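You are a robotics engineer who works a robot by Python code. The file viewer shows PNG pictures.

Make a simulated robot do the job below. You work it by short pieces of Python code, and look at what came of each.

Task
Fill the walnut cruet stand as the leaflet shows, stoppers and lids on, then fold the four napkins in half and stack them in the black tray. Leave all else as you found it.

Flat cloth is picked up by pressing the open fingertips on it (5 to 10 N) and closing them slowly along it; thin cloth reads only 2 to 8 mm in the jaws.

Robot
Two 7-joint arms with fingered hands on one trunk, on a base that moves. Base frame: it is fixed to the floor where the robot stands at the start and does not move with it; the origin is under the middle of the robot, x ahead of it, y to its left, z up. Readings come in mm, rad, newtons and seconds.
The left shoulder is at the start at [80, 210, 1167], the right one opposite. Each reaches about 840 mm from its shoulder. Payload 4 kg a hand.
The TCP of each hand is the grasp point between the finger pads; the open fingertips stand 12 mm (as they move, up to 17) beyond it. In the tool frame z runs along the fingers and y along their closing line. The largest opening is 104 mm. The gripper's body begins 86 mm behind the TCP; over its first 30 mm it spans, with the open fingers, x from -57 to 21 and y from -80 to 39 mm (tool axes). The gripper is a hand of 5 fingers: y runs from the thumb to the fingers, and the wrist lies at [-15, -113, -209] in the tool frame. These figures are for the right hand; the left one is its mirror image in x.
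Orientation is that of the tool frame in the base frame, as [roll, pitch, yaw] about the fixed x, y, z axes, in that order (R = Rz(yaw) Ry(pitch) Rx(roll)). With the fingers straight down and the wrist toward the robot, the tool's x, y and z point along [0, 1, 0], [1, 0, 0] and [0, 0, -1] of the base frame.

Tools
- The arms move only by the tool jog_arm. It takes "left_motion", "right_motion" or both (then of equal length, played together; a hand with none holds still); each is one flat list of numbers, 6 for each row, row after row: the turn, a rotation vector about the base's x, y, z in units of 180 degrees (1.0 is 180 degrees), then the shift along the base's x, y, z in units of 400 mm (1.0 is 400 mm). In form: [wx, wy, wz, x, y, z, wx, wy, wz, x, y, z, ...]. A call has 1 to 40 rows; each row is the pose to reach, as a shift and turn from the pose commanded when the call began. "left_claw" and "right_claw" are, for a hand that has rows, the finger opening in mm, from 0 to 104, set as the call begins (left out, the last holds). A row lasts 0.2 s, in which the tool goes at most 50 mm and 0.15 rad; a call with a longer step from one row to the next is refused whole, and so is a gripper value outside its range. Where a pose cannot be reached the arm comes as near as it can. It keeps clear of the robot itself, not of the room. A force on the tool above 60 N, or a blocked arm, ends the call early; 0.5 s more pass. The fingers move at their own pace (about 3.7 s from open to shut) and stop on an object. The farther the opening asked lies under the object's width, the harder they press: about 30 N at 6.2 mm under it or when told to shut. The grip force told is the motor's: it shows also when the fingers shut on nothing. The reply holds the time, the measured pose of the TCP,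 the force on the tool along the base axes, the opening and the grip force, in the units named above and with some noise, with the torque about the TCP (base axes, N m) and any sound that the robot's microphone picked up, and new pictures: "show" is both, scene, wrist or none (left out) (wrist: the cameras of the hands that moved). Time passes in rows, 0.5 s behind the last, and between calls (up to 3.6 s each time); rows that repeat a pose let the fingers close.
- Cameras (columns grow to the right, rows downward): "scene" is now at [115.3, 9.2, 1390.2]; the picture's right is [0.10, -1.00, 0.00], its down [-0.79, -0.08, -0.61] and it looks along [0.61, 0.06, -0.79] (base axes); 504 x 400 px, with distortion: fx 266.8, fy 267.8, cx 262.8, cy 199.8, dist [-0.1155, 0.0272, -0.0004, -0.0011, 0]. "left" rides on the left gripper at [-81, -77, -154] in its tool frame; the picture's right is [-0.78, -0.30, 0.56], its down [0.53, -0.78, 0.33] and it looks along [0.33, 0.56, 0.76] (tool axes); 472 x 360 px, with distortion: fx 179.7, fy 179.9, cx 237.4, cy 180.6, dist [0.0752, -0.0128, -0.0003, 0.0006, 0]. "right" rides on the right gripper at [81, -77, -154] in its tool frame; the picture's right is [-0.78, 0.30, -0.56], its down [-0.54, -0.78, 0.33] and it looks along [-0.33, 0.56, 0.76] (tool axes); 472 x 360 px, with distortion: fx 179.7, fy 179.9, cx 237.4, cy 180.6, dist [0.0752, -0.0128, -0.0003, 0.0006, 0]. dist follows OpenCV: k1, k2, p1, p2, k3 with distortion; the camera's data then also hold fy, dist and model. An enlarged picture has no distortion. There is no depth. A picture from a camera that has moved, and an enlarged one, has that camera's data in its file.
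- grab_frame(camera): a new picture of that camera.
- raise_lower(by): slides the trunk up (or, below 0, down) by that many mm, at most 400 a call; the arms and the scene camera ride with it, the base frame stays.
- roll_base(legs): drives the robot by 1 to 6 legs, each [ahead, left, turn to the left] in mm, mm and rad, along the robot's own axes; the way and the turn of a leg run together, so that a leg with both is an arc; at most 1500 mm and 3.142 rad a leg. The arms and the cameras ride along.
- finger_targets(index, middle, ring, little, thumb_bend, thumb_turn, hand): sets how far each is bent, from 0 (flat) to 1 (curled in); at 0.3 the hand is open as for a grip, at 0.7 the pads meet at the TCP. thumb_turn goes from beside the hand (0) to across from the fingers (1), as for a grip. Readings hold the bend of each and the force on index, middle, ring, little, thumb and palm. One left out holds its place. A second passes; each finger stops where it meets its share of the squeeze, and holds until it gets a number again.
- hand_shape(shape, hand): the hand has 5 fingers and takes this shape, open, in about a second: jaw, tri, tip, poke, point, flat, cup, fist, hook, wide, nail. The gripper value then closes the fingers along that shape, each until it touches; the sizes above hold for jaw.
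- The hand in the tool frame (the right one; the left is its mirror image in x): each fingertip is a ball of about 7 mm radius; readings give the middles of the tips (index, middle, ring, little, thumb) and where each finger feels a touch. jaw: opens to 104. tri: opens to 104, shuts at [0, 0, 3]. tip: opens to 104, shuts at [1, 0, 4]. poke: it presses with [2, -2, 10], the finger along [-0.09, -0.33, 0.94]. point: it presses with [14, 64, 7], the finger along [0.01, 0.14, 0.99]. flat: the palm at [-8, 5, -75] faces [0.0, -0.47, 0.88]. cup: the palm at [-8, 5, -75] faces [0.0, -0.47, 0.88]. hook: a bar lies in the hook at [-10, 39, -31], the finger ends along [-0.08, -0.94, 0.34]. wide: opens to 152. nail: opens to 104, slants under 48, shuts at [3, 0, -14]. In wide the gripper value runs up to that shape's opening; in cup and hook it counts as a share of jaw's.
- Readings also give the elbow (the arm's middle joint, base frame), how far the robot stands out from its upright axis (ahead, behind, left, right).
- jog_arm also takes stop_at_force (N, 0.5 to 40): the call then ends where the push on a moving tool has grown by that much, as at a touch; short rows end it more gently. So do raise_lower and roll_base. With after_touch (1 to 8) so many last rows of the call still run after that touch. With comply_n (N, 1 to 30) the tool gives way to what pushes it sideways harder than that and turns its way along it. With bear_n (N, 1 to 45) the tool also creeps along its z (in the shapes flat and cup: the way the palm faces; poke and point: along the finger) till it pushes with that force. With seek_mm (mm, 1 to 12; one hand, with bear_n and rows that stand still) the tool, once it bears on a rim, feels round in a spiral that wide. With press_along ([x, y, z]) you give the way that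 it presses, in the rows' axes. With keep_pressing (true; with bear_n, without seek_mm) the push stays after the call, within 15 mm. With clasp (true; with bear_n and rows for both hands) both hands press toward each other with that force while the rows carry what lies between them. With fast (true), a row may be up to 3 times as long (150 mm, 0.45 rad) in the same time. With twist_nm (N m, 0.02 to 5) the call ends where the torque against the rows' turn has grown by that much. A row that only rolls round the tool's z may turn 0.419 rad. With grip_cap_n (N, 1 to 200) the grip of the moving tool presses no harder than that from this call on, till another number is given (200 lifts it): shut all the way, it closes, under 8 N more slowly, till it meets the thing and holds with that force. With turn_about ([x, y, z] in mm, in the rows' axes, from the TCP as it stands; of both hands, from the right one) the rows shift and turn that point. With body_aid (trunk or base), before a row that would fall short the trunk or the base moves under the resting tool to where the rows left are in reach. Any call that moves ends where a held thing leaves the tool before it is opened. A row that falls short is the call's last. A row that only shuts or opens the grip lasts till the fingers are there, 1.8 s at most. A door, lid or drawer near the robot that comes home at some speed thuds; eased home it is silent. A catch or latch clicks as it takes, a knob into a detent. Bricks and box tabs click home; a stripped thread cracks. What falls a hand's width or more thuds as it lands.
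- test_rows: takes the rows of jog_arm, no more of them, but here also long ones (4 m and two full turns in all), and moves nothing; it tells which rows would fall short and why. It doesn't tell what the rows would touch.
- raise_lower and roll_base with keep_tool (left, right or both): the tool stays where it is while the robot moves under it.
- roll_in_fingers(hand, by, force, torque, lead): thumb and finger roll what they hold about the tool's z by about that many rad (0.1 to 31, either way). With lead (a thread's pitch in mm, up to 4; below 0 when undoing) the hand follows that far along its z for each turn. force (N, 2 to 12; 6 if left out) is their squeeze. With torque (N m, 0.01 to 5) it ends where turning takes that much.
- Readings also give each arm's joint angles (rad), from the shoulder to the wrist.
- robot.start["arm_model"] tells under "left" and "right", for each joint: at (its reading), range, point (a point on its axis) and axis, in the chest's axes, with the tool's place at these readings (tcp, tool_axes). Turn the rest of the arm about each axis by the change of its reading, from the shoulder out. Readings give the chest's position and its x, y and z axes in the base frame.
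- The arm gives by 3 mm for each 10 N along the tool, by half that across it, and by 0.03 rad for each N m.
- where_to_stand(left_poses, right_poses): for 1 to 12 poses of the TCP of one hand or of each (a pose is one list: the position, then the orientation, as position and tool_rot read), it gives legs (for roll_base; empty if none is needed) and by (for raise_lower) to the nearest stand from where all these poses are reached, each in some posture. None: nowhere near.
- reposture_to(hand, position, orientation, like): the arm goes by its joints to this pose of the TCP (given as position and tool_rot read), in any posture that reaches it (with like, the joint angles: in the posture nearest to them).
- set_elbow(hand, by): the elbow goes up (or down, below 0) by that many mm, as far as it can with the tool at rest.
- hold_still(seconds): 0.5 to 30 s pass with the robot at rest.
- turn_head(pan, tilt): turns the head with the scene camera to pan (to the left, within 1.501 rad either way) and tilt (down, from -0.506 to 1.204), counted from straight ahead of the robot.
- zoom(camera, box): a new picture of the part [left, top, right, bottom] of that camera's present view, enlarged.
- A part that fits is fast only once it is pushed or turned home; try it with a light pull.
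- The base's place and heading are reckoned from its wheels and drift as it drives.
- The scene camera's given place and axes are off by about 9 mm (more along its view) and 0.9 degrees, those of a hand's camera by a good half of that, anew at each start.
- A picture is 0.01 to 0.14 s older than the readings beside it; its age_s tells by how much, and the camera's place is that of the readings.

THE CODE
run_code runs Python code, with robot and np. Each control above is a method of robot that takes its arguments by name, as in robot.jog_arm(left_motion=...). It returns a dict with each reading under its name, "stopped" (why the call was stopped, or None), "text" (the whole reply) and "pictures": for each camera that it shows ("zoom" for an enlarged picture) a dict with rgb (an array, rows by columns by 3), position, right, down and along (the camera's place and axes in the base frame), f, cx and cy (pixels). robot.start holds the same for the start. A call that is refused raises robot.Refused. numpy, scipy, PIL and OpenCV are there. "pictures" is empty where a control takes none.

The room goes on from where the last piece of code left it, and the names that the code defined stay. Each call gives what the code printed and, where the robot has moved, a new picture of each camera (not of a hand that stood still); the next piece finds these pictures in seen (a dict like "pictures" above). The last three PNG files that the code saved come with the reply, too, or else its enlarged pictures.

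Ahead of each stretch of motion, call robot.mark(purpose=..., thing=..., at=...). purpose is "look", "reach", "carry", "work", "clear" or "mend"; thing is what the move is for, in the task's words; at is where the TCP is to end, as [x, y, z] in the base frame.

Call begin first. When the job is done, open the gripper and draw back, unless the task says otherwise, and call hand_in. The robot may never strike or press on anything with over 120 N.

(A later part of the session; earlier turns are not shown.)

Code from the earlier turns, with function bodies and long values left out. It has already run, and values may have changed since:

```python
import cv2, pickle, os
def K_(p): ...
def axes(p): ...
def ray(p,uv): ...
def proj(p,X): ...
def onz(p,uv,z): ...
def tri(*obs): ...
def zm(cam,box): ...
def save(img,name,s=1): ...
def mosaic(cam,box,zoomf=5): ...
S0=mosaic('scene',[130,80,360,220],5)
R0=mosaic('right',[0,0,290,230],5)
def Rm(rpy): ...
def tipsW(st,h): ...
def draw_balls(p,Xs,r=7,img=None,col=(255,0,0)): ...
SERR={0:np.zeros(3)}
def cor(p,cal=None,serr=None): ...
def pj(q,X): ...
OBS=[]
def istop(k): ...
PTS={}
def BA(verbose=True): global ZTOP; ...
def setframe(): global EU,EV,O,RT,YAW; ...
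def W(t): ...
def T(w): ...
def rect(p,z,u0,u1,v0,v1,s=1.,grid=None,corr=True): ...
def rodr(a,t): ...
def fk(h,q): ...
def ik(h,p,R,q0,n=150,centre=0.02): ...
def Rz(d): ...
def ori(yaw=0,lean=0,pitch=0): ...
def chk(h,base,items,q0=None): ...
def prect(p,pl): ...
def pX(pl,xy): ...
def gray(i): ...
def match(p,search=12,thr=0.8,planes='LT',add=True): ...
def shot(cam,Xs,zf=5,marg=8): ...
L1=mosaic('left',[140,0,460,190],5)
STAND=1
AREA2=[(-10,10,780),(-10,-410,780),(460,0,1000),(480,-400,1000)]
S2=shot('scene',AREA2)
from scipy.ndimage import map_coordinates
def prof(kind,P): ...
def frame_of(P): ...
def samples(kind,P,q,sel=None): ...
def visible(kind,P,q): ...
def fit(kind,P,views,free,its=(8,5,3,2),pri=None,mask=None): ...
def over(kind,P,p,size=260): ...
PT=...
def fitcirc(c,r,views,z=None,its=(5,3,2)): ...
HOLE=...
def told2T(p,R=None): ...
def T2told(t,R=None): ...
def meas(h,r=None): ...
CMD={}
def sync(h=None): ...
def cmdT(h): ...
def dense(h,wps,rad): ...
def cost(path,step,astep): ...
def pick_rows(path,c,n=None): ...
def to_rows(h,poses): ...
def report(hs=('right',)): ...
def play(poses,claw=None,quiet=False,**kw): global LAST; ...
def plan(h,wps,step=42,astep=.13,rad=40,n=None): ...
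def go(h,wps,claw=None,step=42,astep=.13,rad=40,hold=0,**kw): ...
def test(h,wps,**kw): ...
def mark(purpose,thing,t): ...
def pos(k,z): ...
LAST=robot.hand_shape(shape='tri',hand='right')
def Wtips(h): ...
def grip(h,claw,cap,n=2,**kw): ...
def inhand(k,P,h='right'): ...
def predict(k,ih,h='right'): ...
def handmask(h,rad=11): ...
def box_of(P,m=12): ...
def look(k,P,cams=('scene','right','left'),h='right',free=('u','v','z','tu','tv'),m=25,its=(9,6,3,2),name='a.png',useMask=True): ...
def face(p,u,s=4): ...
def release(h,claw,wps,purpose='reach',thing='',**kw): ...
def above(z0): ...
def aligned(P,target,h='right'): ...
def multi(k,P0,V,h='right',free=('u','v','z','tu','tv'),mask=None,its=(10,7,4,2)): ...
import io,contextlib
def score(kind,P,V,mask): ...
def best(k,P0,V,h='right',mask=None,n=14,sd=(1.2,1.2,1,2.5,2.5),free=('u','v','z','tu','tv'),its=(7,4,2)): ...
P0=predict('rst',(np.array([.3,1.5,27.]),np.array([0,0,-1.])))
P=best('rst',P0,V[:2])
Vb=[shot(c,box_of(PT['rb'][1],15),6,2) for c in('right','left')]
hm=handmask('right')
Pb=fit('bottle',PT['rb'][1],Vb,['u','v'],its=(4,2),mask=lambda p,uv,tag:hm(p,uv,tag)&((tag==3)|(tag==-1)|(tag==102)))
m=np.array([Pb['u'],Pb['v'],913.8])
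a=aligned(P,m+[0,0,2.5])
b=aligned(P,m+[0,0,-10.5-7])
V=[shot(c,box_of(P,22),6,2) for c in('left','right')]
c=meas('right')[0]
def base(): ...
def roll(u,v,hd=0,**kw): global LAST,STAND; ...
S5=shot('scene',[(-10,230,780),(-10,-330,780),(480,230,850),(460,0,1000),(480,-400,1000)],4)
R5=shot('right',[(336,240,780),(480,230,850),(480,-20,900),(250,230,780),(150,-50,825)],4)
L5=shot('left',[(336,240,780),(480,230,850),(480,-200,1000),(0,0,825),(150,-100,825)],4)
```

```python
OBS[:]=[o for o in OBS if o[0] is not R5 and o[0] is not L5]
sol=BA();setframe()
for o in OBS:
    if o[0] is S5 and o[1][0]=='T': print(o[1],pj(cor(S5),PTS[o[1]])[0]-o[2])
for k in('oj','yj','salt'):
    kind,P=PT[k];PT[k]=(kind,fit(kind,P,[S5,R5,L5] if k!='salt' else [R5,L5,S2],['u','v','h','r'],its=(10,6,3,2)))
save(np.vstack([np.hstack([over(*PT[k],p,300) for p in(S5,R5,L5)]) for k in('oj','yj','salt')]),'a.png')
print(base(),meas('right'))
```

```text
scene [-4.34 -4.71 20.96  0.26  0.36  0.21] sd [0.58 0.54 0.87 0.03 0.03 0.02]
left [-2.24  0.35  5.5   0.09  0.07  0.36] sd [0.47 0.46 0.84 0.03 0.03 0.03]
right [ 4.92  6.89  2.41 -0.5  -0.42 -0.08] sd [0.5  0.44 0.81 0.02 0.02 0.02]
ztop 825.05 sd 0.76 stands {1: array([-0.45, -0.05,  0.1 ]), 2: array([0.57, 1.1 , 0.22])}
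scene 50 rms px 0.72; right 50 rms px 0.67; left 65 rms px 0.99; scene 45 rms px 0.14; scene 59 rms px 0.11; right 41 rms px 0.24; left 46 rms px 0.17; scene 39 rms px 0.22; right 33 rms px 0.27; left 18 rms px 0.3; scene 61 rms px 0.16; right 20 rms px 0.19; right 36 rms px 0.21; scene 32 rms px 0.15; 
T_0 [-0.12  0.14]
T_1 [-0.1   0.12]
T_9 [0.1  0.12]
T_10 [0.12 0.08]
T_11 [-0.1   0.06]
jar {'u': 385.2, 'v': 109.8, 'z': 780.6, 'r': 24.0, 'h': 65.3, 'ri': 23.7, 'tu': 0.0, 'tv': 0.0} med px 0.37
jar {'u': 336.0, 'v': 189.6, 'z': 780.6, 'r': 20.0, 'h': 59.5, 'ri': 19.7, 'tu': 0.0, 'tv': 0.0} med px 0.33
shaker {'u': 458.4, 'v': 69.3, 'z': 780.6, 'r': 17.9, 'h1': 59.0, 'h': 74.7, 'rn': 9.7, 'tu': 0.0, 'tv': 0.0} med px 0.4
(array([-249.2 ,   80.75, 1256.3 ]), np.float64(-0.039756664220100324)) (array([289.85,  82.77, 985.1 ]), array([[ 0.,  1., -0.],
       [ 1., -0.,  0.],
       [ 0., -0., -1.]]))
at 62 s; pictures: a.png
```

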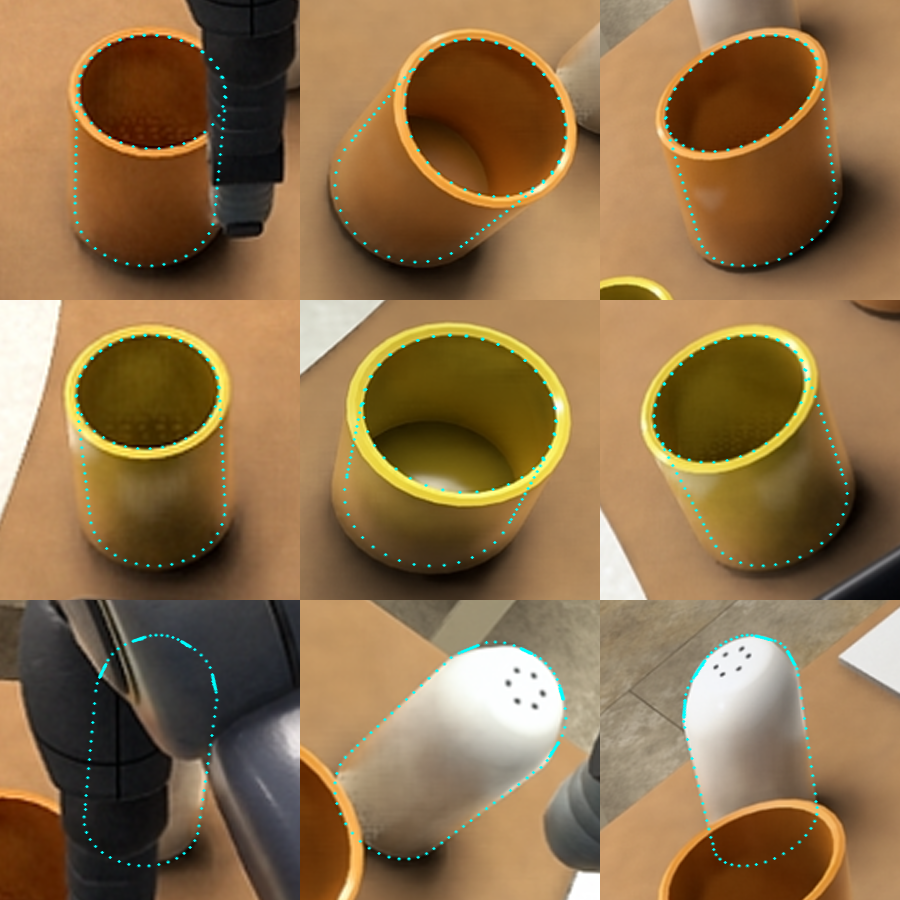

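```python
for k,r_ in(('oj',26.7),('yj',22.6)):
    P=dict(PT[k][1]);P['r']=r_;PT[k]=('jar',fit('jar',P,[S5,R5,L5],['u','v','h'],its=(2,2)))
g=pos('oj',837)+[-.5,0,0]
mark('reach','orange honey jar',g)
go('right',[([g[0],g[1],900],ori(12)),g],rad=35,step=36,claw=76)
grip('right',42,14)
IH=inhand('oj',PT['oj'][1]);print(IH)
```

```text
jar {'u': 385.4, 'v': 109.7, 'z': 780.6, 'r': 26.7, 'h': 65.1, 'ri': 23.7, 'tu': 0.0, 'tv': 0.0} med px 0.35
jar {'u': 336.5, 'v': 189.8, 'z': 780.6, 'r': 22.6, 'h': 59.1, 'ri': 19.7, 'tu': 0.0, 'tv': 0.0} med px 0.43
right t 63.4 at [384.87 109.73 837.  ] off cmd [-0.06  0.04  0.  ] [-0.12 -0.   -0.07] F [-0.4, 0.0, 2.6] M [-0.11, 0.03, -0.07] open 74.6 grip 0.0 [0.0, 0.0, 0.0, 0.0, 0.0, 0.0] 
   q [-0.335, 0.757, -0.209, 0.833, -0.063, -0.96, 0.344] elbow [  11.  -72. 1025.] stopped None
  >> right joints allow a turn about the tool's z of [0.873, -1.047]
right t 64.9 at [384.65 109.67 837.  ] off cmd [-0.27 -0.02  0.  ] [-0.17 -0.01 -0.07] F [0.4, 0.2, 3.0] M [-0.11, 0.14, -0.1] open 46.2 grip 14.2 [6.5, 6.9, 0.1, 0.1, 13.2, 0.0] 
   q [-0.335, 0.757, -0.209, 0.833, -0.065, -0.962, 0.344] elbow [  11.  -72. 1025.] stopped None
  >> left_mean force [0.33, -0.51, -0.97]
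  >> right_mean force [-0.06, 0.02, 2.64]
  >> right_touch [[6.6, 26.3, 4.1], [-7.9, 25.8, 3.9], None, None, [-1.4, -26.2, 4.0]]
  >> right joints allow a turn about the tool's z of [0.873, -1.047]
[[8.0, 30.2, 3.2], [-9.1, 30.3, 3.9], [-25.0, -7.5, -62.3], [-35.3, -6.6, -68.1], [0.4, -31.0, 3.2]]
(array([ 0.03,  0.78, 56.4 ]), array([-0., -0., -1.]))
at 65 s; pictures: scene, right
```

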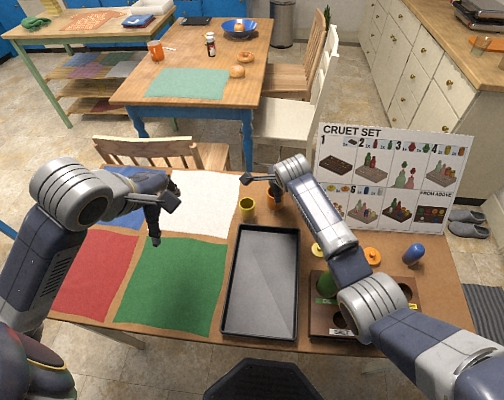

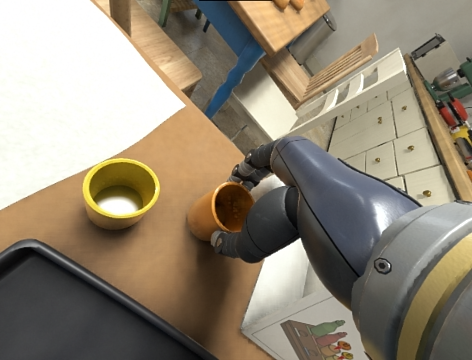

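```python
c=cmdT('right')[0];h_=HOLE['oj']
wp=[[c[0],c[1],905],([255,75,925],ori(6)),([235,-176,925],ori()),[h_[0]-.7,h_[1]-1,912],[h_[0]-.7,h_[1],892]]
test('right',wp)
mark('carry','orange honey jar',[h_[0],h_[1],857])
go('right',wp,rad=45,hold=1)
def rimmask(h='right'):
    return handmask(h,9)
P0=predict('oj',IH);V=[shot(c,box_of(P0,30),5,2) for c in('right','scene')]
P=best('oj',P0,V,n=6,sd=(.8,.8,.6,1,1),its=(5,3,2));print(inhand('oj',P),h_)
save(np.hstack([over('jar',P,p,440) for p in V]),'a.png')
R6=shot('right',[(0,0,825),(0,-270,825),(150,0,825),(320,0,790),(450,0,1000),(450,-300,1000)],4);match(R6,add=False)
S6=shot('scene',AREA2,4);match(S6,add=False)
```

```text
every row is in reach
right fingertips at the last pose, as now bent (base frame): [[713.0, 107.0, 888.0], [717.0, 90.0, 888.0], [682.0, 68.0, 955.0], [684.0, 57.0, 960.0], [654.0, 89.0, 889.0]]
right t 68.3 at [ 113.86 -166.93  891.6 ] off cmd [ 0.24 -0.81 -0.4 ] [-0.17 -0.09 -0.16] F [1.0, 0.2, 0.3] M [0.04, 0.2, 0.01] open 46.2 grip 13.7 [6.5, 7.0, 0.0, 0.1, 13.2, 0.0] 
   q [0.173, -0.25, 0.094, 2.203, 0.18, -1.321, -0.243] elbow [-264. -113.  971.] stopped None
  >> right_touch [[6.0, 26.6, 3.5], [-8.0, 25.4, 4.2], None, None, [-1.2, -25.5, 2.8]]
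  >> right joints allow a turn about the tool's z of [1.396, -1.222]
26.0 [116.1, -166.6, 834.0, 1.0, -1.3]
26.0 [116.1, -166.6, 834.0, 1.0, -1.3]
25.9 [116.1, -166.6, 834.0, 1.0, -1.3]
(array([ 0.52,  2.17, 57.61]), array([-0.02, -0.02, -1.  ])) [ 114.32 -166.12   28.45]
right [('L', 22, array([ 3.36, -2.52], dtype=float32)), ('T', 12, array([0.59, 0.14], dtype=float32))]
scene [('L', 38, array([5.06, 3.77], dtype=float32)), ('T', 13, array([0.35, 0.05], dtype=float32))]
at 68 s; pictures: scene, right, a.png
```

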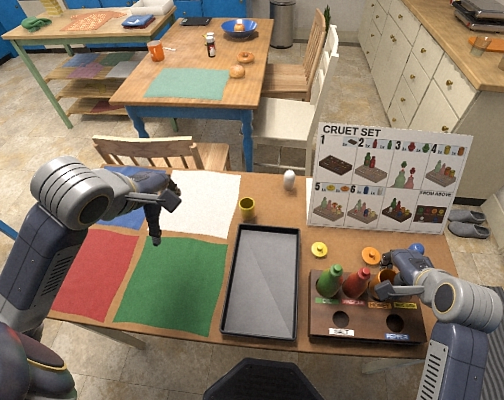

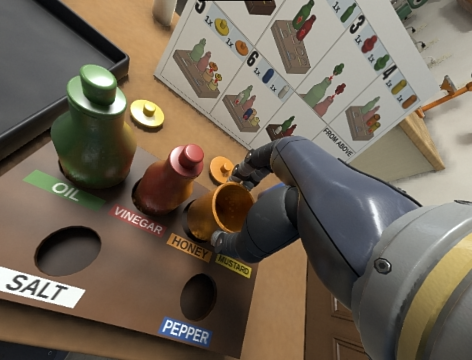

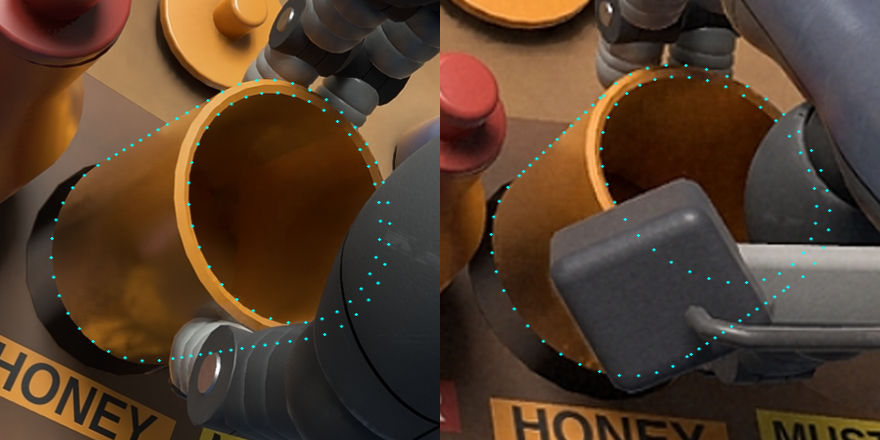

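```python
def insert(P,uv,z0,z1,F=5,h='right',step=5):
    a=aligned(P,[uv[0],uv[1],z0],h);b=aligned(P,[uv[0],uv[1],z1],h)
    go(h,[a,b],step=step,astep=.03,rad=1.5,stop_at_force=F);return LAST
ih=inhand('oj',P)
insert(P,(114.2,-166.5),830,796)
print(predict('oj',ih))
```

```text
right t 70.5 at [ 113.31 -165.41  856.6 ] off cmd [ 0.34 -0.38  2.55] [ 0.02  0.03 -0.11] F [-0.3, 1.5, 4.4] M [-0.07, 0.15, -0.06] open 46.2 grip 13.3 [6.6, 6.7, 0.0, 0.0, 14.0, 0.0] 
   q [0.159, -0.286, 0.079, 2.108, 0.15, -1.211, -0.239] elbow [-275. -112.  974.] stopped None
  >> right_touch [[7.0, 25.6, 4.5], [-7.7, 26.2, 4.4], None, None, [-1.0, -26.7, 2.2]]
  >> right joints allow a turn about the tool's z of [1.571, -1.396]
{'u': np.float64(114.16835673875703), 'v': np.float64(-165.87129391844257), 'z': np.float64(798.9503120949493), 'r': 26.7, 'h': 65.06595876079305, 'ri': 23.653927523332477, 'tu': np.float64(0.1978309648278648), 'tv': np.float64(0.1234933613414366)}
at 71 s; pictures: scene, right
```

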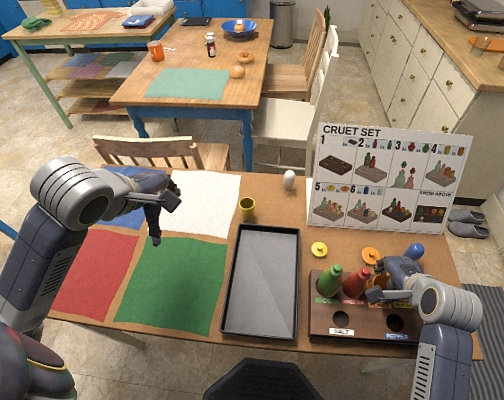

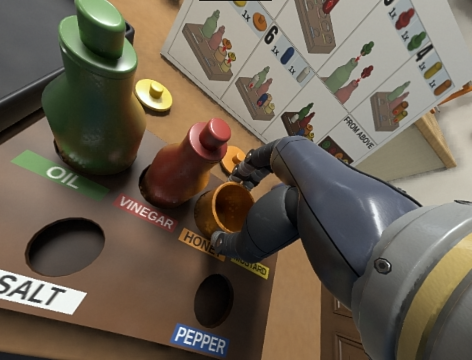

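```python
for nm,ob in dict(FL=[(S5,(166,412)),(R5,(183,433)),(L5,(261,575))],FR=[(S5,(403,431)),(R5,(556,612)),(L5,(615,355))]).items():
    X,e=tri(*[(cor(p),uv) for p,uv in ob]);print(nm,T(X),e)
c=meas('right')[0]
mark('clear','orange honey jar',[c[0],c[1],900])
play({'right':[(cmdT('right')[0]+[0,0,2],cmdT('right')[1])]},68,quiet=True)
g=pos('yj',832)+[-.7,0,0]
mark('reach','yellow mustard jar',g)
go('right',[[c[0],c[1],905],([240,-170,925],ori()),([270,90,915],ori(12)),([g[0],g[1],885],ori(18)),g],rad=40)
grip('right',34,14)
IH=inhand('yj',PT['yj'][1]);print(IH)
```

```text
FL [283.19 203.48 805.13] [0.0, 0.2, 0.3]
FR [283.5   32.53 805.67] [1.0, 2.0, 1.5]
right t 74.9 at [335.71 189.59 831.6 ] off cmd [-0.04 -0.24 -0.4 ] [-0.27 -0.11  0.06] F [0.3, 1.1, 2.5] M [-0.22, 0.09, -0.04] open 67.6 grip 0.0 [0.1, 0.0, 0.1, 0.1, 0.0, 0.0] 
   q [-0.478, 0.74, -0.257, 0.85, -0.089, -0.974, 0.435] elbow [  -3.  -49. 1022.] stopped None
  >> right joints allow a turn about the tool's z of [0.873, -1.222]
right t 76.4 at [335.78 189.37 831.3 ] off cmd [ 0.03 -0.45 -0.7 ] [-0.27 -0.11  0.06] F [0.2, 1.8, 1.7] M [-0.31, 0.02, 0.03] open 38.4 grip 11.6 [5.6, 6.0, 0.1, 0.0, 11.3, 0.0] 
   q [-0.478, 0.738, -0.257, 0.852, -0.089, -0.972, 0.435] elbow [  -3.  -49. 1022.] stopped None
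  >> left_mean force [0.05, 0.73, -0.12]
  >> right_mean force [0.26, 1.73, 1.79]
  >> right_touch [[7.0, 20.3, 3.8], [-6.5, 19.4, 3.8], None, None, [-0.5, -23.7, 2.9]]
  >> right joints allow a turn about the tool's z of [0.873, -1.222]
[[8.7, 25.6, 4.3], [-8.0, 24.6, 3.5], [-25.1, -7.5, -62.6], [-35.6, -7.9, -68.2], [-0.2, -29.3, 3.0]]
(array([ 0.47,  0.76, 50.7 ]), array([-0.,  0., -1.]))
at 76 s; pictures: scene, right
```

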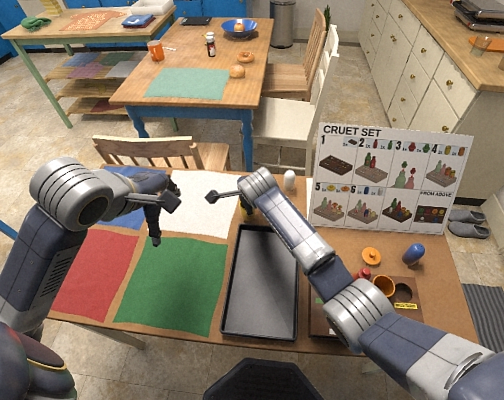

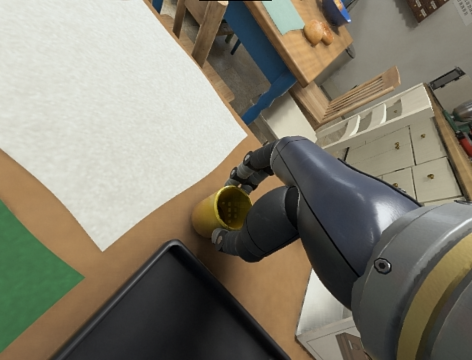

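```python
c=cmdT('right')[0];h_=HOLE['yj']
wp=[[c[0],c[1],895],([255,70,925],ori(8)),([228,-205,928],ori()),[h_[0]+.5,h_[1]-.5,925],[h_[0]+.5,h_[1]-.5,886]]
mark('carry','yellow mustard jar',[h_[0],h_[1],851])
go('right',wp,rad=45,hold=1)
P0=predict('yj',(np.array([.3,-1.,51.]),np.array([0,0,-1.])));V=[shot(c,box_of(P0,30),5,2) for c in('right','scene')]
P=best('yj',P0,V,n=8,sd=(.8,.8,.6,1,1),its=(5,3,2));print(inhand('yj',P),h_)
save(np.hstack([over('jar',P,p,440) for p in V]),'a.png')
R6=shot('right',[(0,0,825),(0,-270,825),(150,0,825)],4);match(R6,add=False,planes='T')
```

```text
right t 80.3 at [ 114.62 -231.22  886.4 ] off cmd [-0.12 -0.65  0.4 ] [-0.    0.02  0.07] F [0.4, 1.6, 1.3] M [-0.15, 0.2, -0.2] open 36.3 grip 11.0 [5.6, 5.5, 0.0, 0.0, 11.4, 0.0] 
   q [0.33, -0.147, 0.237, 2.107, 0.365, -1.401, -0.515] elbow [-230. -106.  963.] stopped None
  >> right_touch [[8.7, 19.7, 3.9], [-7.3, 19.7, 3.9], None, None, [0.2, -23.8, 4.0]]
  >> right joints allow a turn about the tool's z of [1.571, -1.047]
29.1 [114.9, -231.8, 835.2, -1.4, -0.9]
29.1 [114.8, -231.8, 835.2, -1.4, -0.9]
29.0 [114.8, -231.8, 835.2, -1.4, -0.9]
(array([-0.6 ,  0.25, 51.24]), array([ 0.02, -0.02, -1.  ])) [ 114.24 -230.07   24.39]
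right [('T', 9, array([0.27, 0.19], dtype=float32))]
at 80 s; pictures: scene, right, a.png
```

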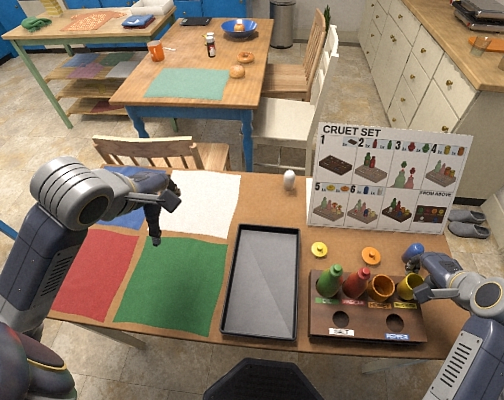

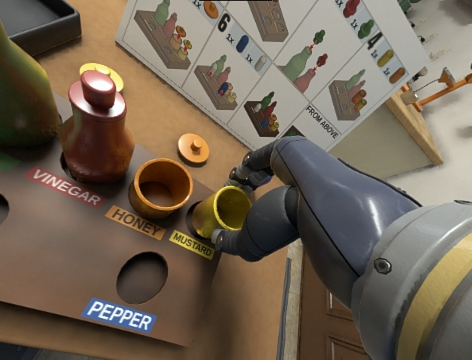

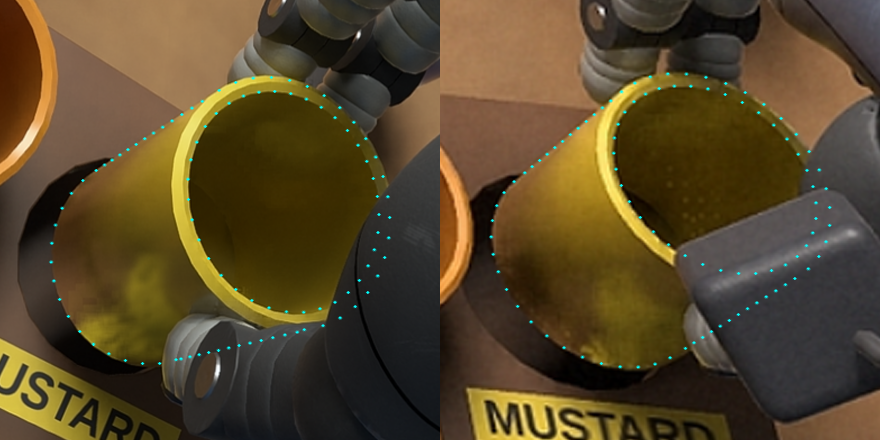

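```python
ih=inhand('yj',P)
Po=dict(PT['oj'][1]);Po.update(u=114.2,v=-166,z=800.4)
Vo=[shot(c,box_of(Po,12),6,2) for c in('right','scene')]
Po=best('oj',Po,Vo,mask=above(825),n=4,free=('u','v','z'),its=(4,2));PT['oj']=('jar',Po)
Vl=[shot(c,box_of(PT['olid'][1],12),6,2) for c in('right','scene')]
Pl=dict(PT['olid'][1]);Pl.update(h1=7,h2=11,rp=23)
Pl=fit('plug',Pl,Vl+[L1,R0,S0],['u','v','h','rn'],its=(4,2,2));PT['olid']=('plug',Pl)
save(np.vstack([np.hstack([over('jar',Po,p,440) for p in Vo]+[over('plug',Pl,L1,440)]),np.hstack([over('plug',Pl,p,440) for p in Vl+[R0]])]),'a.png')
insert(P,(114.1,-230.3),830,796)
print(predict('yj',ih))
```

```text
34.1 [113.4, -165.9, 800.0, 0.0, 0.0]
34.1 [113.5, -165.9, 800.0, 0.0, 0.0]
32.3 [113.6, -166.1, 799.6, 0.0, 0.0]
plug {'u': 226.1, 'v': -174.8, 'z': 780.6, 'rp': 23, 'h1': 7, 'h2': 11, 'h': 26.8, 'r': 26.7, 'rn': 7.4, 'tu': 0.0, 'tv': 0.0} med px 0.68
right t 83.0 at [ 114.4  -230.68  851.2 ] off cmd [-0.43 -0.42  4.36] [-0.15  0.06  0.14] F [0.9, -0.2, 1.4] M [0.04, 0.04, 0.14] open 36.7 grip 14.2 [6.7, 6.7, 0.0, 0.0, 13.7, 0.0] 
   q [0.328, -0.18, 0.234, 2.011, 0.384, -1.302, -0.545] elbow [-240. -103.  965.] stopped stopped in row 10 (right hand): the force on the tool changed by as much as was asked; the commanded pose now lies on the row's line, as far along as the tool got
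  >> right_touch [[6.8, 21.3, 4.3], [-7.0, 19.5, 3.5], None, None, [0.1, -23.6, 2.7]]
  >> right joints allow a turn about the tool's z of [1.745, -1.222]
  >> stopped in row 10 (right hand) the force on the tool changed by as much as was asked; the commanded pose now lies on the row's line, as far along as the tool got
{'u': np.float64(113.75479245408684), 'v': np.float64(-230.20105197201713), 'z': np.float64(799.9597118634955), 'r': 22.6, 'h': 59.056691515649504, 'ri': 19.738507534258794, 'tu': np.float64(-0.1498272806393222), 'tv': np.float64(0.040161593579413284)}
at 83 s; pictures: scene, right, a.png
```

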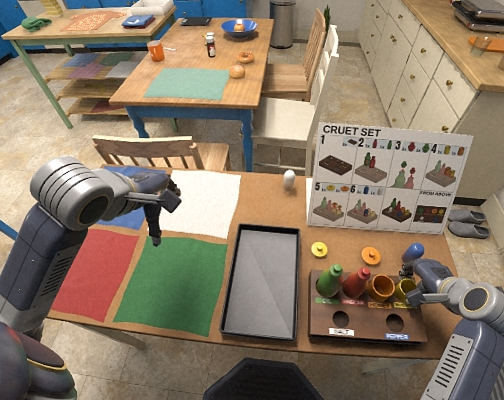

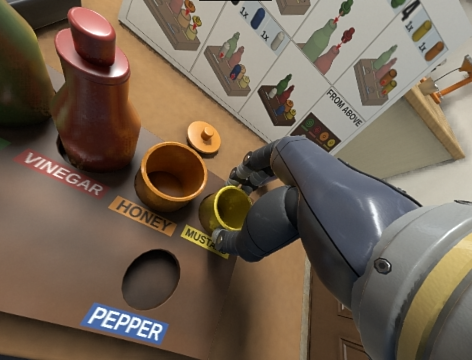

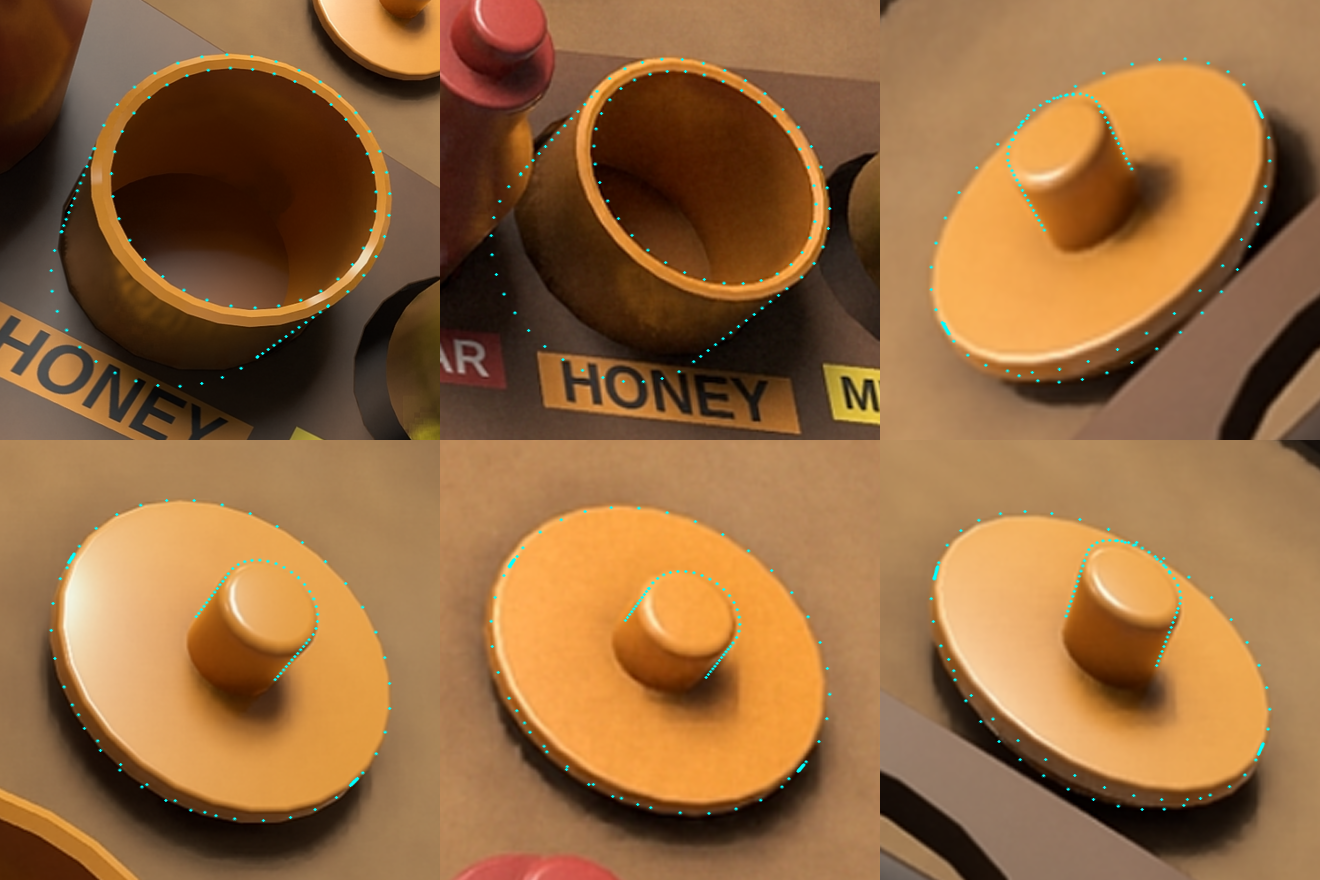

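```python
PT['olid'][1].update(h1=6.5,h2=10,rp=22.6,h=26.3);PT['ylid'][1].update(h1=6.5,h2=10,rp=18.7,h=26,rn=7.4)
def seg(a,b,ra,rb,n=6): return [np.r_[np.array(a)*(1-f)+np.array(b)*f,ra*(1-f)+rb*f] for f in np.linspace(0,1,n)]
def handS(h,op,shape='tri'):
    y=op/2+8;S=[]
    for x in ((9,-9) if shape=='tri' else (6,-11,-28,-43)): S+=seg((x,y,3),(x,y*.6+24,-40),9,12)+seg((x,y*.6+24,-40),(x,28,-85),12,13)
    if shape=='tri':
        for x in(-27,-45): S+=seg((x,28,-85),(x,25,-50),13,12)+seg((x,25,-50),(x,-7,-60),12,9)
    S+=seg((0,-y,3),(0,-y*.7-18,-45),10,17)+seg((0,-y*.7-18,-45),(-5,-40,-90),17,26)
    for x in(-2,-36): S+=seg((x,18,-100),(x,-50,-125),22,24)
    S+=seg((-15,-62,-140),(-15,-113,-209),42,52)+[np.r_[85,-84,-163,27]]+seg((20,-75,-157),(85,-84,-170),14,14)
    S=np.array(S)
    if h=='left': S[:,0]*=-1
    return S
OB={'gb':[(115,-39.5,26,800,885),(115,-39.5,20,885,900),(115,-39.5,14,900,929),(115,-39.5,8,929,944)],
'rb':[(116,-103.7,24,800,875),(116,-103.7,19,875,890),(116,-103.7,14,890,919),(116,-103.7,8,919,934)],
'oj':[(113.5,-166,27,800,869),(113.5,-166,8,869,886)],'yj':[(114,-230,23,800,863),(114,-230,8,863,880)],'pep':[(228,-285,20,780,855)]}
def clear(h,t,R,op,q0=None,skip=(),shape='tri'):
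    S=handS(h,op,shape);C=t+S[:,:3]@R.T;r=S[:,3]
    b,hd=base();q,e,ea,Pj=ik(h,Rz(-hd)@(t-b),Rz(-hd)@R,LAST[h+'_joint angles'] if q0 is None else q0,n=60);Pj=Pj@Rz(hd).T+b
    A=np.array(seg(Pj[3],Pj[5],58,48,12));C=np.vstack([C,A[:,:3]]);r=np.r_[r,A[:,3]];out={}
    for k,cy in OB.items():
        if k in skip: continue
        d=np.min([np.hypot(np.maximum(np.hypot(C[:,0]-u,C[:,1]-v)-rr,0),np.maximum(np.maximum(C[:,2]-z1,z0-C[:,2]),0))-r for u,v,rr,z0,z1 in cy],0)
        out[k]=(int(d.min()),int(d.argmin()))
    return out,round(e,1),q
print(len(handS('right',30)))
for k,ys in(('olid',(0,-12,-25,-40)),('ylid',(0,-30,-45,-60,-75))):
    for y in ys: print(k,y,*clear('right',pos(k,803.5),ori(y),32))
for y in(0,-10,10): print('hon',y,*clear('right',np.array([113.5,-166,882]),ori(y),30,skip=('oj',)))
```

```text
85
olid 0 {'gb': (27, 78), 'rb': (12, 78), 'oj': (26, 58), 'yj': (42, 72), 'pep': (35, 44)} 0.0 [ 0.18  0.05  0.02  1.64  0.14 -1.06 -0.23]
olid -12 {'gb': (27, 78), 'rb': (29, 74), 'oj': (25, 58), 'yj': (48, 72), 'pep': (30, 41)} 0.0 [ 0.16  0.04 -0.04  1.65 -0.06 -1.05  0.1 ]
olid -25 {'gb': (43, 78), 'rb': (16, 74), 'oj': (26, 58), 'yj': (52, 71), 'pep': (26, 40)} 0.0 [ 0.13  0.05 -0.11  1.64 -0.27 -1.1   0.46]
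olid -40 {'gb': (43, 76), 'rb': (8, 74), 'oj': (32, 59), 'yj': (49, 47), 'pep': (28, 40)} 0.0 [ 0.1   0.09 -0.17  1.6  -0.45 -1.23  0.82]
ylid 0 {'gb': (-6, 74), 'rb': (26, 74), 'oj': (89, 71), 'yj': (146, 71), 'pep': (181, 44)} 0.0 [-0.02  0.11 -0.3   1.59 -0.19 -1.08  0.36]
ylid -30 {'gb': (9, 74), 'rb': (52, 71), 'oj': (101, 47), 'yj': (156, 44), 'pep': (172, 39)} 0.0 [-0.15  0.21 -0.37  1.49 -0.48 -1.36  1.07]
ylid -45 {'gb': (22, 93), 'rb': (61, 47), 'oj': (98, 38), 'yj': (149, 39), 'pep': (174, 38)} 0.0 [-0.32  0.28 -0.24  1.39 -0.56 -1.51  1.32]
ylid -60 {'gb': (28, 92), 'rb': (60, 43), 'oj': (92, 38), 'yj': (147, 38), 'pep': (180, 38)} 0.0 [-0.56  0.37  0.06  1.27 -0.67 -1.62  1.51]
ylid -75 {'gb': (38, 47), 'rb': (53, 38), 'oj': (91, 38), 'yj': (149, 38), 'pep': (185, 17)} 0.0 [-0.81  0.51  0.48  1.13 -0.87 -1.66  1.65]
hon 0 {'gb': (84, 0), 'rb': (24, 0), 'yj': (30, 12), 'pep': (111, 41)} 0.0 [ 0.19 -0.26  0.08  2.17  0.18 -1.29 -0.25]
hon -10 {'gb': (87, 50), 'rb': (28, 0), 'yj': (26, 12), 'pep': (113, 14)} 0.0 [ 0.21 -0.28 -0.03  2.19 -0.01 -1.26 -0.01]
hon 10 {'gb': (79, 1), 'rb': (20, 0), 'yj': (34, 48), 'pep': (109, 41)} 0.0 [ 0.16 -0.22  0.18  2.14  0.34 -1.35 -0.48]
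at 83 s; pictures: none, as the robot has not moved
```

```python
c=meas('right')[0]
mark('clear','yellow mustard jar',[c[0],c[1],890])
play({'right':[(cmdT('right')[0]+[0,0,1],cmdT('right')[1])]},58,quiet=True)
go('right',[[c[0],c[1],880],[c[0]+25,c[1],895]],rad=15,quiet=True)
g=pos('olid',803.6)+[-.6,0,0]
mark('reach','orange lid',g)
go('right',[([g[0],g[1],890],ori(-10)),[g[0],g[1],826]],claw=32,rad=35,step=32,hold=1)
P,V=look('olid',PT['olid'][1],cams=('right',),free=('u','v'),its=(6,3,2));PT['olid']=('plug',P)
Py=dict(PT['yj'][1]);Py.update(u=114,v=-230.2,z=800.2)
Vy=[shot(c,box_of(Py,12),6,2) for c in('right','scene')]
Py=best('yj',Py,Vy[1:],mask=above(825),n=4,free=('u','v'),its=(4,2));PT['yj']=('jar',Py)
save(over('jar',Py,Vy[1],440),'b.png')
```

```text
right t 87.0 at [ 226.05 -173.84  824.7 ] off cmd [ 0.51  0.91 -1.3 ] [-0.02 -0.09 -0.07] F [-0.4, 0.5, 1.8] M [-0.01, 0.15, -0.02] open 30.6 grip 0.1 [0.0, 0.0, 0.0, 0.0, 0.0, 0.0] 
   q [0.103, 0.047, 0.033, 1.721, -0.026, -1.119, 0.042] elbow [-178. -130.  956.] stopped None
  >> right joints allow a turn about the tool's z of [3.142, -3.491]
plug {'u': 226.9, 'v': -174.3, 'z': 780.6, 'rp': 22.6, 'h1': 6.5, 'h2': 10, 'h': 26.3, 'r': 26.7, 'rn': 7.4, 'tu': 0.0, 'tv': 0.0} med px 0.47
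8.0 [113.3, -229.4, 800.2, 0.0, 0.0]
8.0 [114.8, -231.1, 800.2, 0.0, 0.0]
7.9 [114.8, -231.1, 800.2, 0.0, 0.0]
at 87 s; pictures: scene, right, a.png, b.png
```

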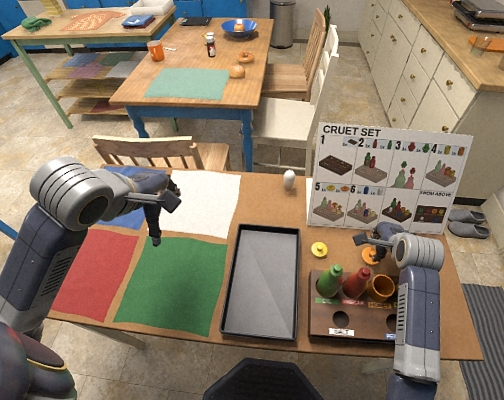

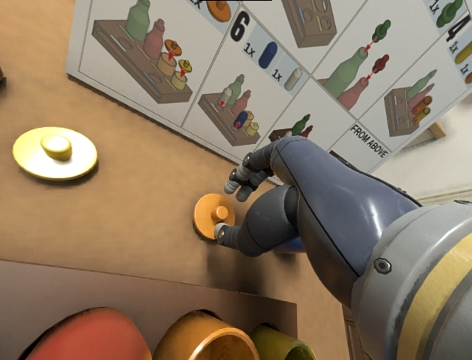

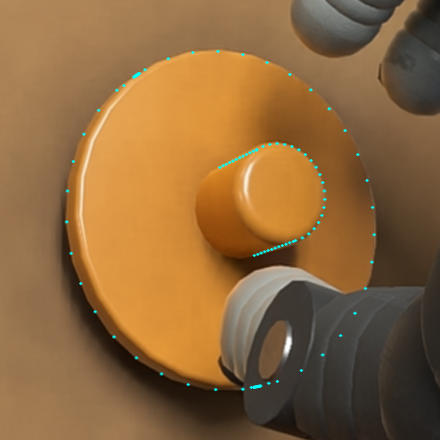

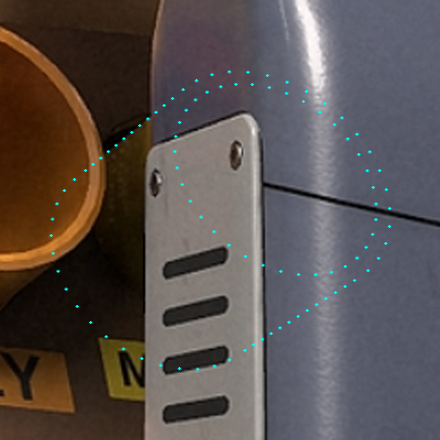

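```python
PT['yj'][1].update(u=114,v=-230.2)
sync('right')
g=pos('olid',803.8)+[-.6,0,0]
go('right',[(g,ori(-10))],step=12,quiet=True)
grip('right',0,12)
IH=inhand('olid',PT['olid'][1]);print(IH)
m=pos('oj',865.3)
mark('carry','orange lid',m+[0,0,17])
go('right',[[g[0],g[1],912],([m[0]-.5,m[1],912],ori(-10)),[m[0]-.5,m[1],896]],rad=35,step=34,hold=1)
P0=predict('olid',IH);V=[shot(c,box_of(P0,22),5 if c=='right' else 6,2) for c in('right','scene')]
P=best('olid',P0,V,n=10);print(inhand('olid',P))
save(np.hstack([over('plug',P,p,520) for p in V]),'a.png')
```

```text
right t 90.1 at [ 225.79 -174.81  803.8 ] off cmd [-0.46 -0.5   0.  ] [-0.04 -0.2  -0.07] F [0.7, 0.9, 3.0] M [-0.09, 0.21, -0.01] open 6.7 grip 7.9 [4.5, 3.8, 0.0, 0.1, 8.1, 0.0] 
   q [0.105, 0.03, 0.035, 1.667, -0.024, -1.047, 0.04] elbow [-183. -129.  956.] stopped None
  >> left_mean force [1.18, -0.35, -0.03]
  >> right_mean force [0.31, 1.5, 3.2]
  >> right_touch [[6.3, 6.6, 3.1], [-5.3, 6.7, 3.8], None, None, [0.6, -6.2, 3.1]]
  >> right joints allow a turn about the tool's z of [3.142, -3.316]
[[8.8, 11.5, 3.9], [-9.0, 10.3, 4.4], [-23.7, -7.5, -62.6], [-36.4, -8.5, -68.0], [-0.1, -12.0, 3.1]]
(array([ 0.68,  0.87, 23.2 ]), array([ 0.,  0., -1.]))
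right t 92.6 at [ 113.03 -165.87  895.8 ] off cmd [ 0.11  0.01 -0.2 ] [-0.04 -0.2  -0.07] F [0.4, 1.2, 1.1] M [-0.1, 0.24, -0.13] open 6.0 grip 10.7 [6.9, 5.2, 0.0, 0.0, 10.0, 0.0] 
   q [0.117, -0.267, 0.051, 2.227, 0.007, -1.311, 0.014] elbow [-270. -118.  972.] stopped None
  >> right_touch [[4.7, 7.9, 4.3], [-5.3, 6.2, 4.2], None, None, [1.1, -7.0, 3.6]]
  >> right joints allow a turn about the tool's z of [1.222, -1.222]
28.4 [114.6, -165.7, 872.4, -0.2, 0.5]
27.9 [114.6, -165.7, 872.5, -0.5, 0.2]
27.9 [114.6, -165.7, 872.4, -0.5, 0.1]
(array([ 0.45,  1.41, 23.43]), array([ 0.  ,  0.01, -1.  ]))
at 93 s; pictures: scene, right, a.png
```

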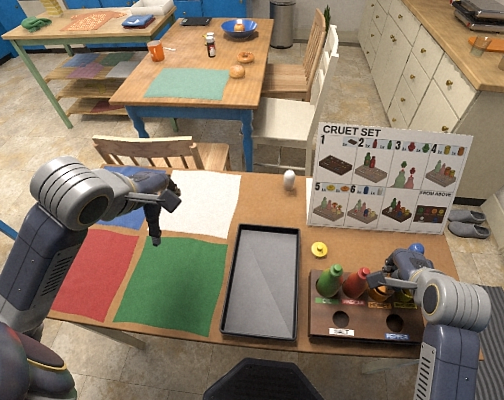

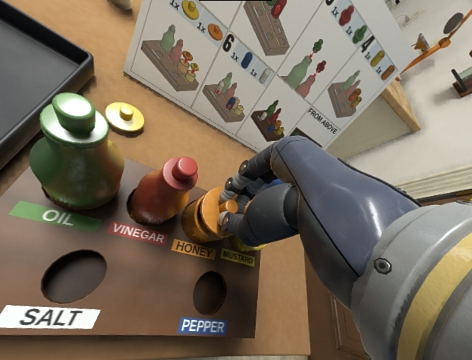

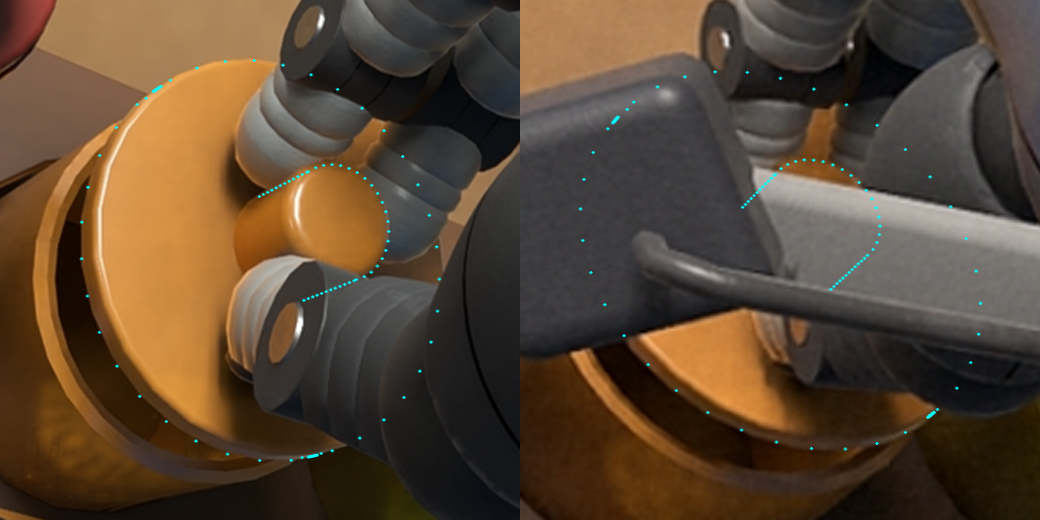

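```python
def notunder(Pl,h='right'):
    hm=handmask(h,9)
    def m(p,uv,tag):
        q=cor(p);u2=samples('plug',Pl,q)[0];hull=cv2.convexHull(u2.astype(np.float32))
        return hm(p,uv,tag)&(tag!=0)&np.array([cv2.pointPolygonTest(hull,(float(a),float(b)),True)<-4 for a,b in uv])
    return m
Pj_=fit('jar',PT['oj'][1],V[:1],['u','v'],its=(3,2),mask=notunder(P))
uv=((Pj_['u']+PT['oj'][1]['u'])/2,(Pj_['v']+PT['oj'][1]['v'])/2)
ih=inhand('olid',P)
mark('work','orange lid',[uv[0],uv[1],882])
insert(P,uv,867.5,865.2-6.5-7,F=12,step=3)
print(predict('olid',ih),LAST['right_fingertips'])
V=[shot(c,box_of(predict('olid',ih),18),5 if c=='right' else 6,2) for c in('right','scene')];save(V[0]['rgb'],'b.png',1.2);save(V[1]['rgb'],'c.png',1.5)
```

```text
jar {'u': 113.2, 'v': -165.6, 'z': 800.0, 'r': 26.7, 'h': 65.1, 'ri': 23.7, 'tu': 0.0, 'tv': 0.0} med px 0.39
right t 94.9 at [ 111.69 -165.96  881.1 ] off cmd [0.23 0.05 5.79] [ 0.22 -0.2  -0.07] F [-1.0, 1.4, 11.5] M [-0.01, 0.3, -0.07] open 6.4 grip 11.6 [7.4, 5.0, 0.0, 0.0, 20.7, 0.0] 
   q [0.122, -0.304, 0.056, 2.192, 0.023, -1.232, 0.007] elbow [-280. -117.  976.] stopped None
  >> right_touch [[6.1, 7.2, 3.7], [-6.2, 5.8, 2.6], None, None, [2.6, -9.8, 6.4]]
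  >> right joints allow a turn about the tool's z of [1.222, -1.396]
{'u': np.float64(113.4444538571667), 'v': np.float64(-165.59128065281234), 'z': np.float64(857.6884480947638), 'rp': 22.6, 'h1': 6.5, 'h2': 10, 'h': 26.3, 'r': 26.68432875837243, 'rn': 7.406663313164189, 'tu': np.float64(0.2578216130832522), 'tv': np.float64(0.0057198118971120305)} [[8.8, 11.5, 3.9], [-8.9, 8.8, 3.3], [-24.7, -4.4, -66.0], [-36.6, -5.3, -70.7], [-0.6, -11.1, 3.6]]
at 95 s; pictures: scene, right, b.png, c.png
```

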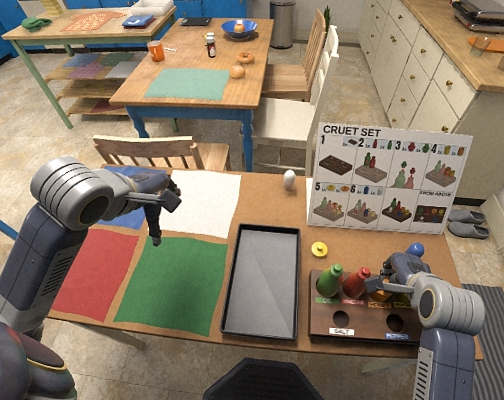

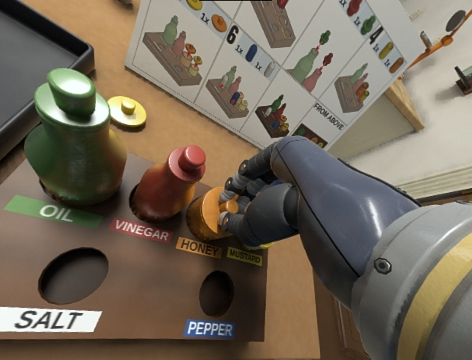

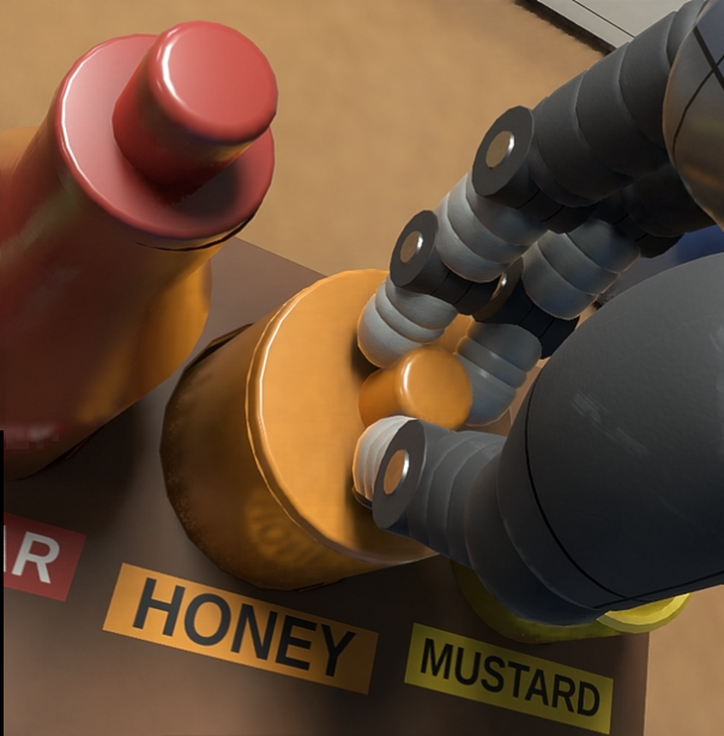

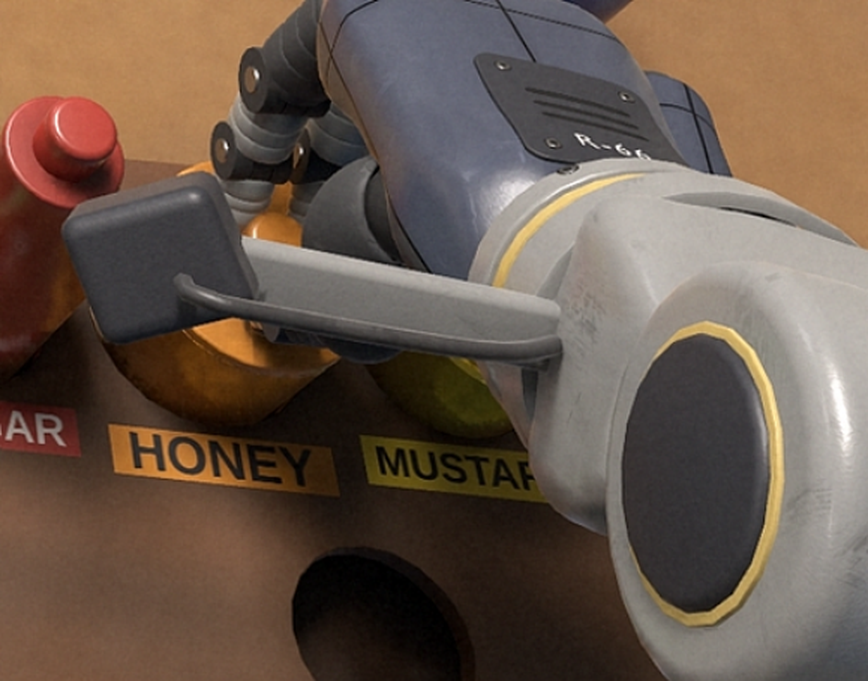

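```python
def pathclear(h,wps,op,skip=(),shape='tri',**kw):
    q=None;res={};em=0
    for t,R in plan(h,wps,**kw):
        o,e,q=clear(h,t,R,op,q,skip,shape);em=max(em,e)
        for k,v in o.items():
            if k not in res or v[0]<res[k][0]: res[k]=(v[0],v[1],t.round().tolist())
    print(res,em);return min(v[0] for v in res.values())
c=meas('right')[0]
g=pos('ylid',803.6)
wp=[[c[0],c[1],925],([215,-150,945],ori(-25)),([g[0],g[1],915],ori(-52)),[g[0],g[1],826]]
d=pathclear('right',wp,32,skip=('oj',));test('right',wp)
if d>15:
    mark('clear','orange lid',[c[0],c[1],925])
    play({'right':[(cmdT('right')[0]+[0,0,5],cmdT('right')[1])]},31,quiet=True)
    mark('reach','yellow lid',g)
    go('right',wp,rad=35,step=38,hold=1)
    P,V=look('ylid',PT['ylid'][1],cams=('right',),free=('u','v'),its=(8,4,2));PT['ylid']=('plug',P)
    Py=dict(PT['yj'][1]);Vy=[shot('scene',box_of(Py,40),6,2)]
    Py=best('yj',Py,Vy,mask=above(825),n=4,free=('u','v'),its=(4,2));PT['yj']=('jar',Py)
    save(over('jar',Py,Vy[0],440),'b.png')
```

```text
{'gb': (32, 71, [234.0, -28.0, 826.0]), 'rb': (32, 48, [128.0, -163.0, 928.0]), 'yj': (35, 12, [112.0, -166.0, 897.0]), 'pep': (116, 12, [167.0, -157.0, 936.0])} 0
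every row is in reach
right fingertips at the last pose, as now bent (base frame): [[795.0, 248.0, 822.0], [782.0, 236.0, 823.0], [761.0, 233.0, 892.0], [752.0, 225.0, 897.0], [773.0, 257.0, 823.0]]
right t 98.5 at [233.62 -28.51 825.4 ] off cmd [-0.35 -0.4  -0.6 ] [-0.18  0.08  0.05] F [0.9, 1.6, 0.6] M [-0.07, 0.18, -0.14] open 32.2 grip 0.0 [0.0, 0.1, 0.0, 0.0, 0.0, 0.0] 
   q [-0.36, 0.333, -0.208, 1.408, -0.579, -1.644, 1.393] elbow [ -97. -107.  967.] stopped None
  >> right joints allow a turn about the tool's z of [1.92, -4.363]
plug {'u': 233.9, 'v': -27.8, 'z': 780.6, 'rp': 18.7, 'h1': 6.5, 'h2': 10, 'h': 26, 'r': 22.6, 'rn': 7.4, 'tu': 0.0, 'tv': 0.0} med px 0.41
35.9 [113.0, -229.5, 800.2, 0.0, 0.0]
35.6 [112.7, -229.6, 800.2, 0.0, 0.0]
35.6 [112.7, -229.6, 800.2, 0.0, 0.0]
at 98 s; pictures: scene, right, a.png, b.png
```

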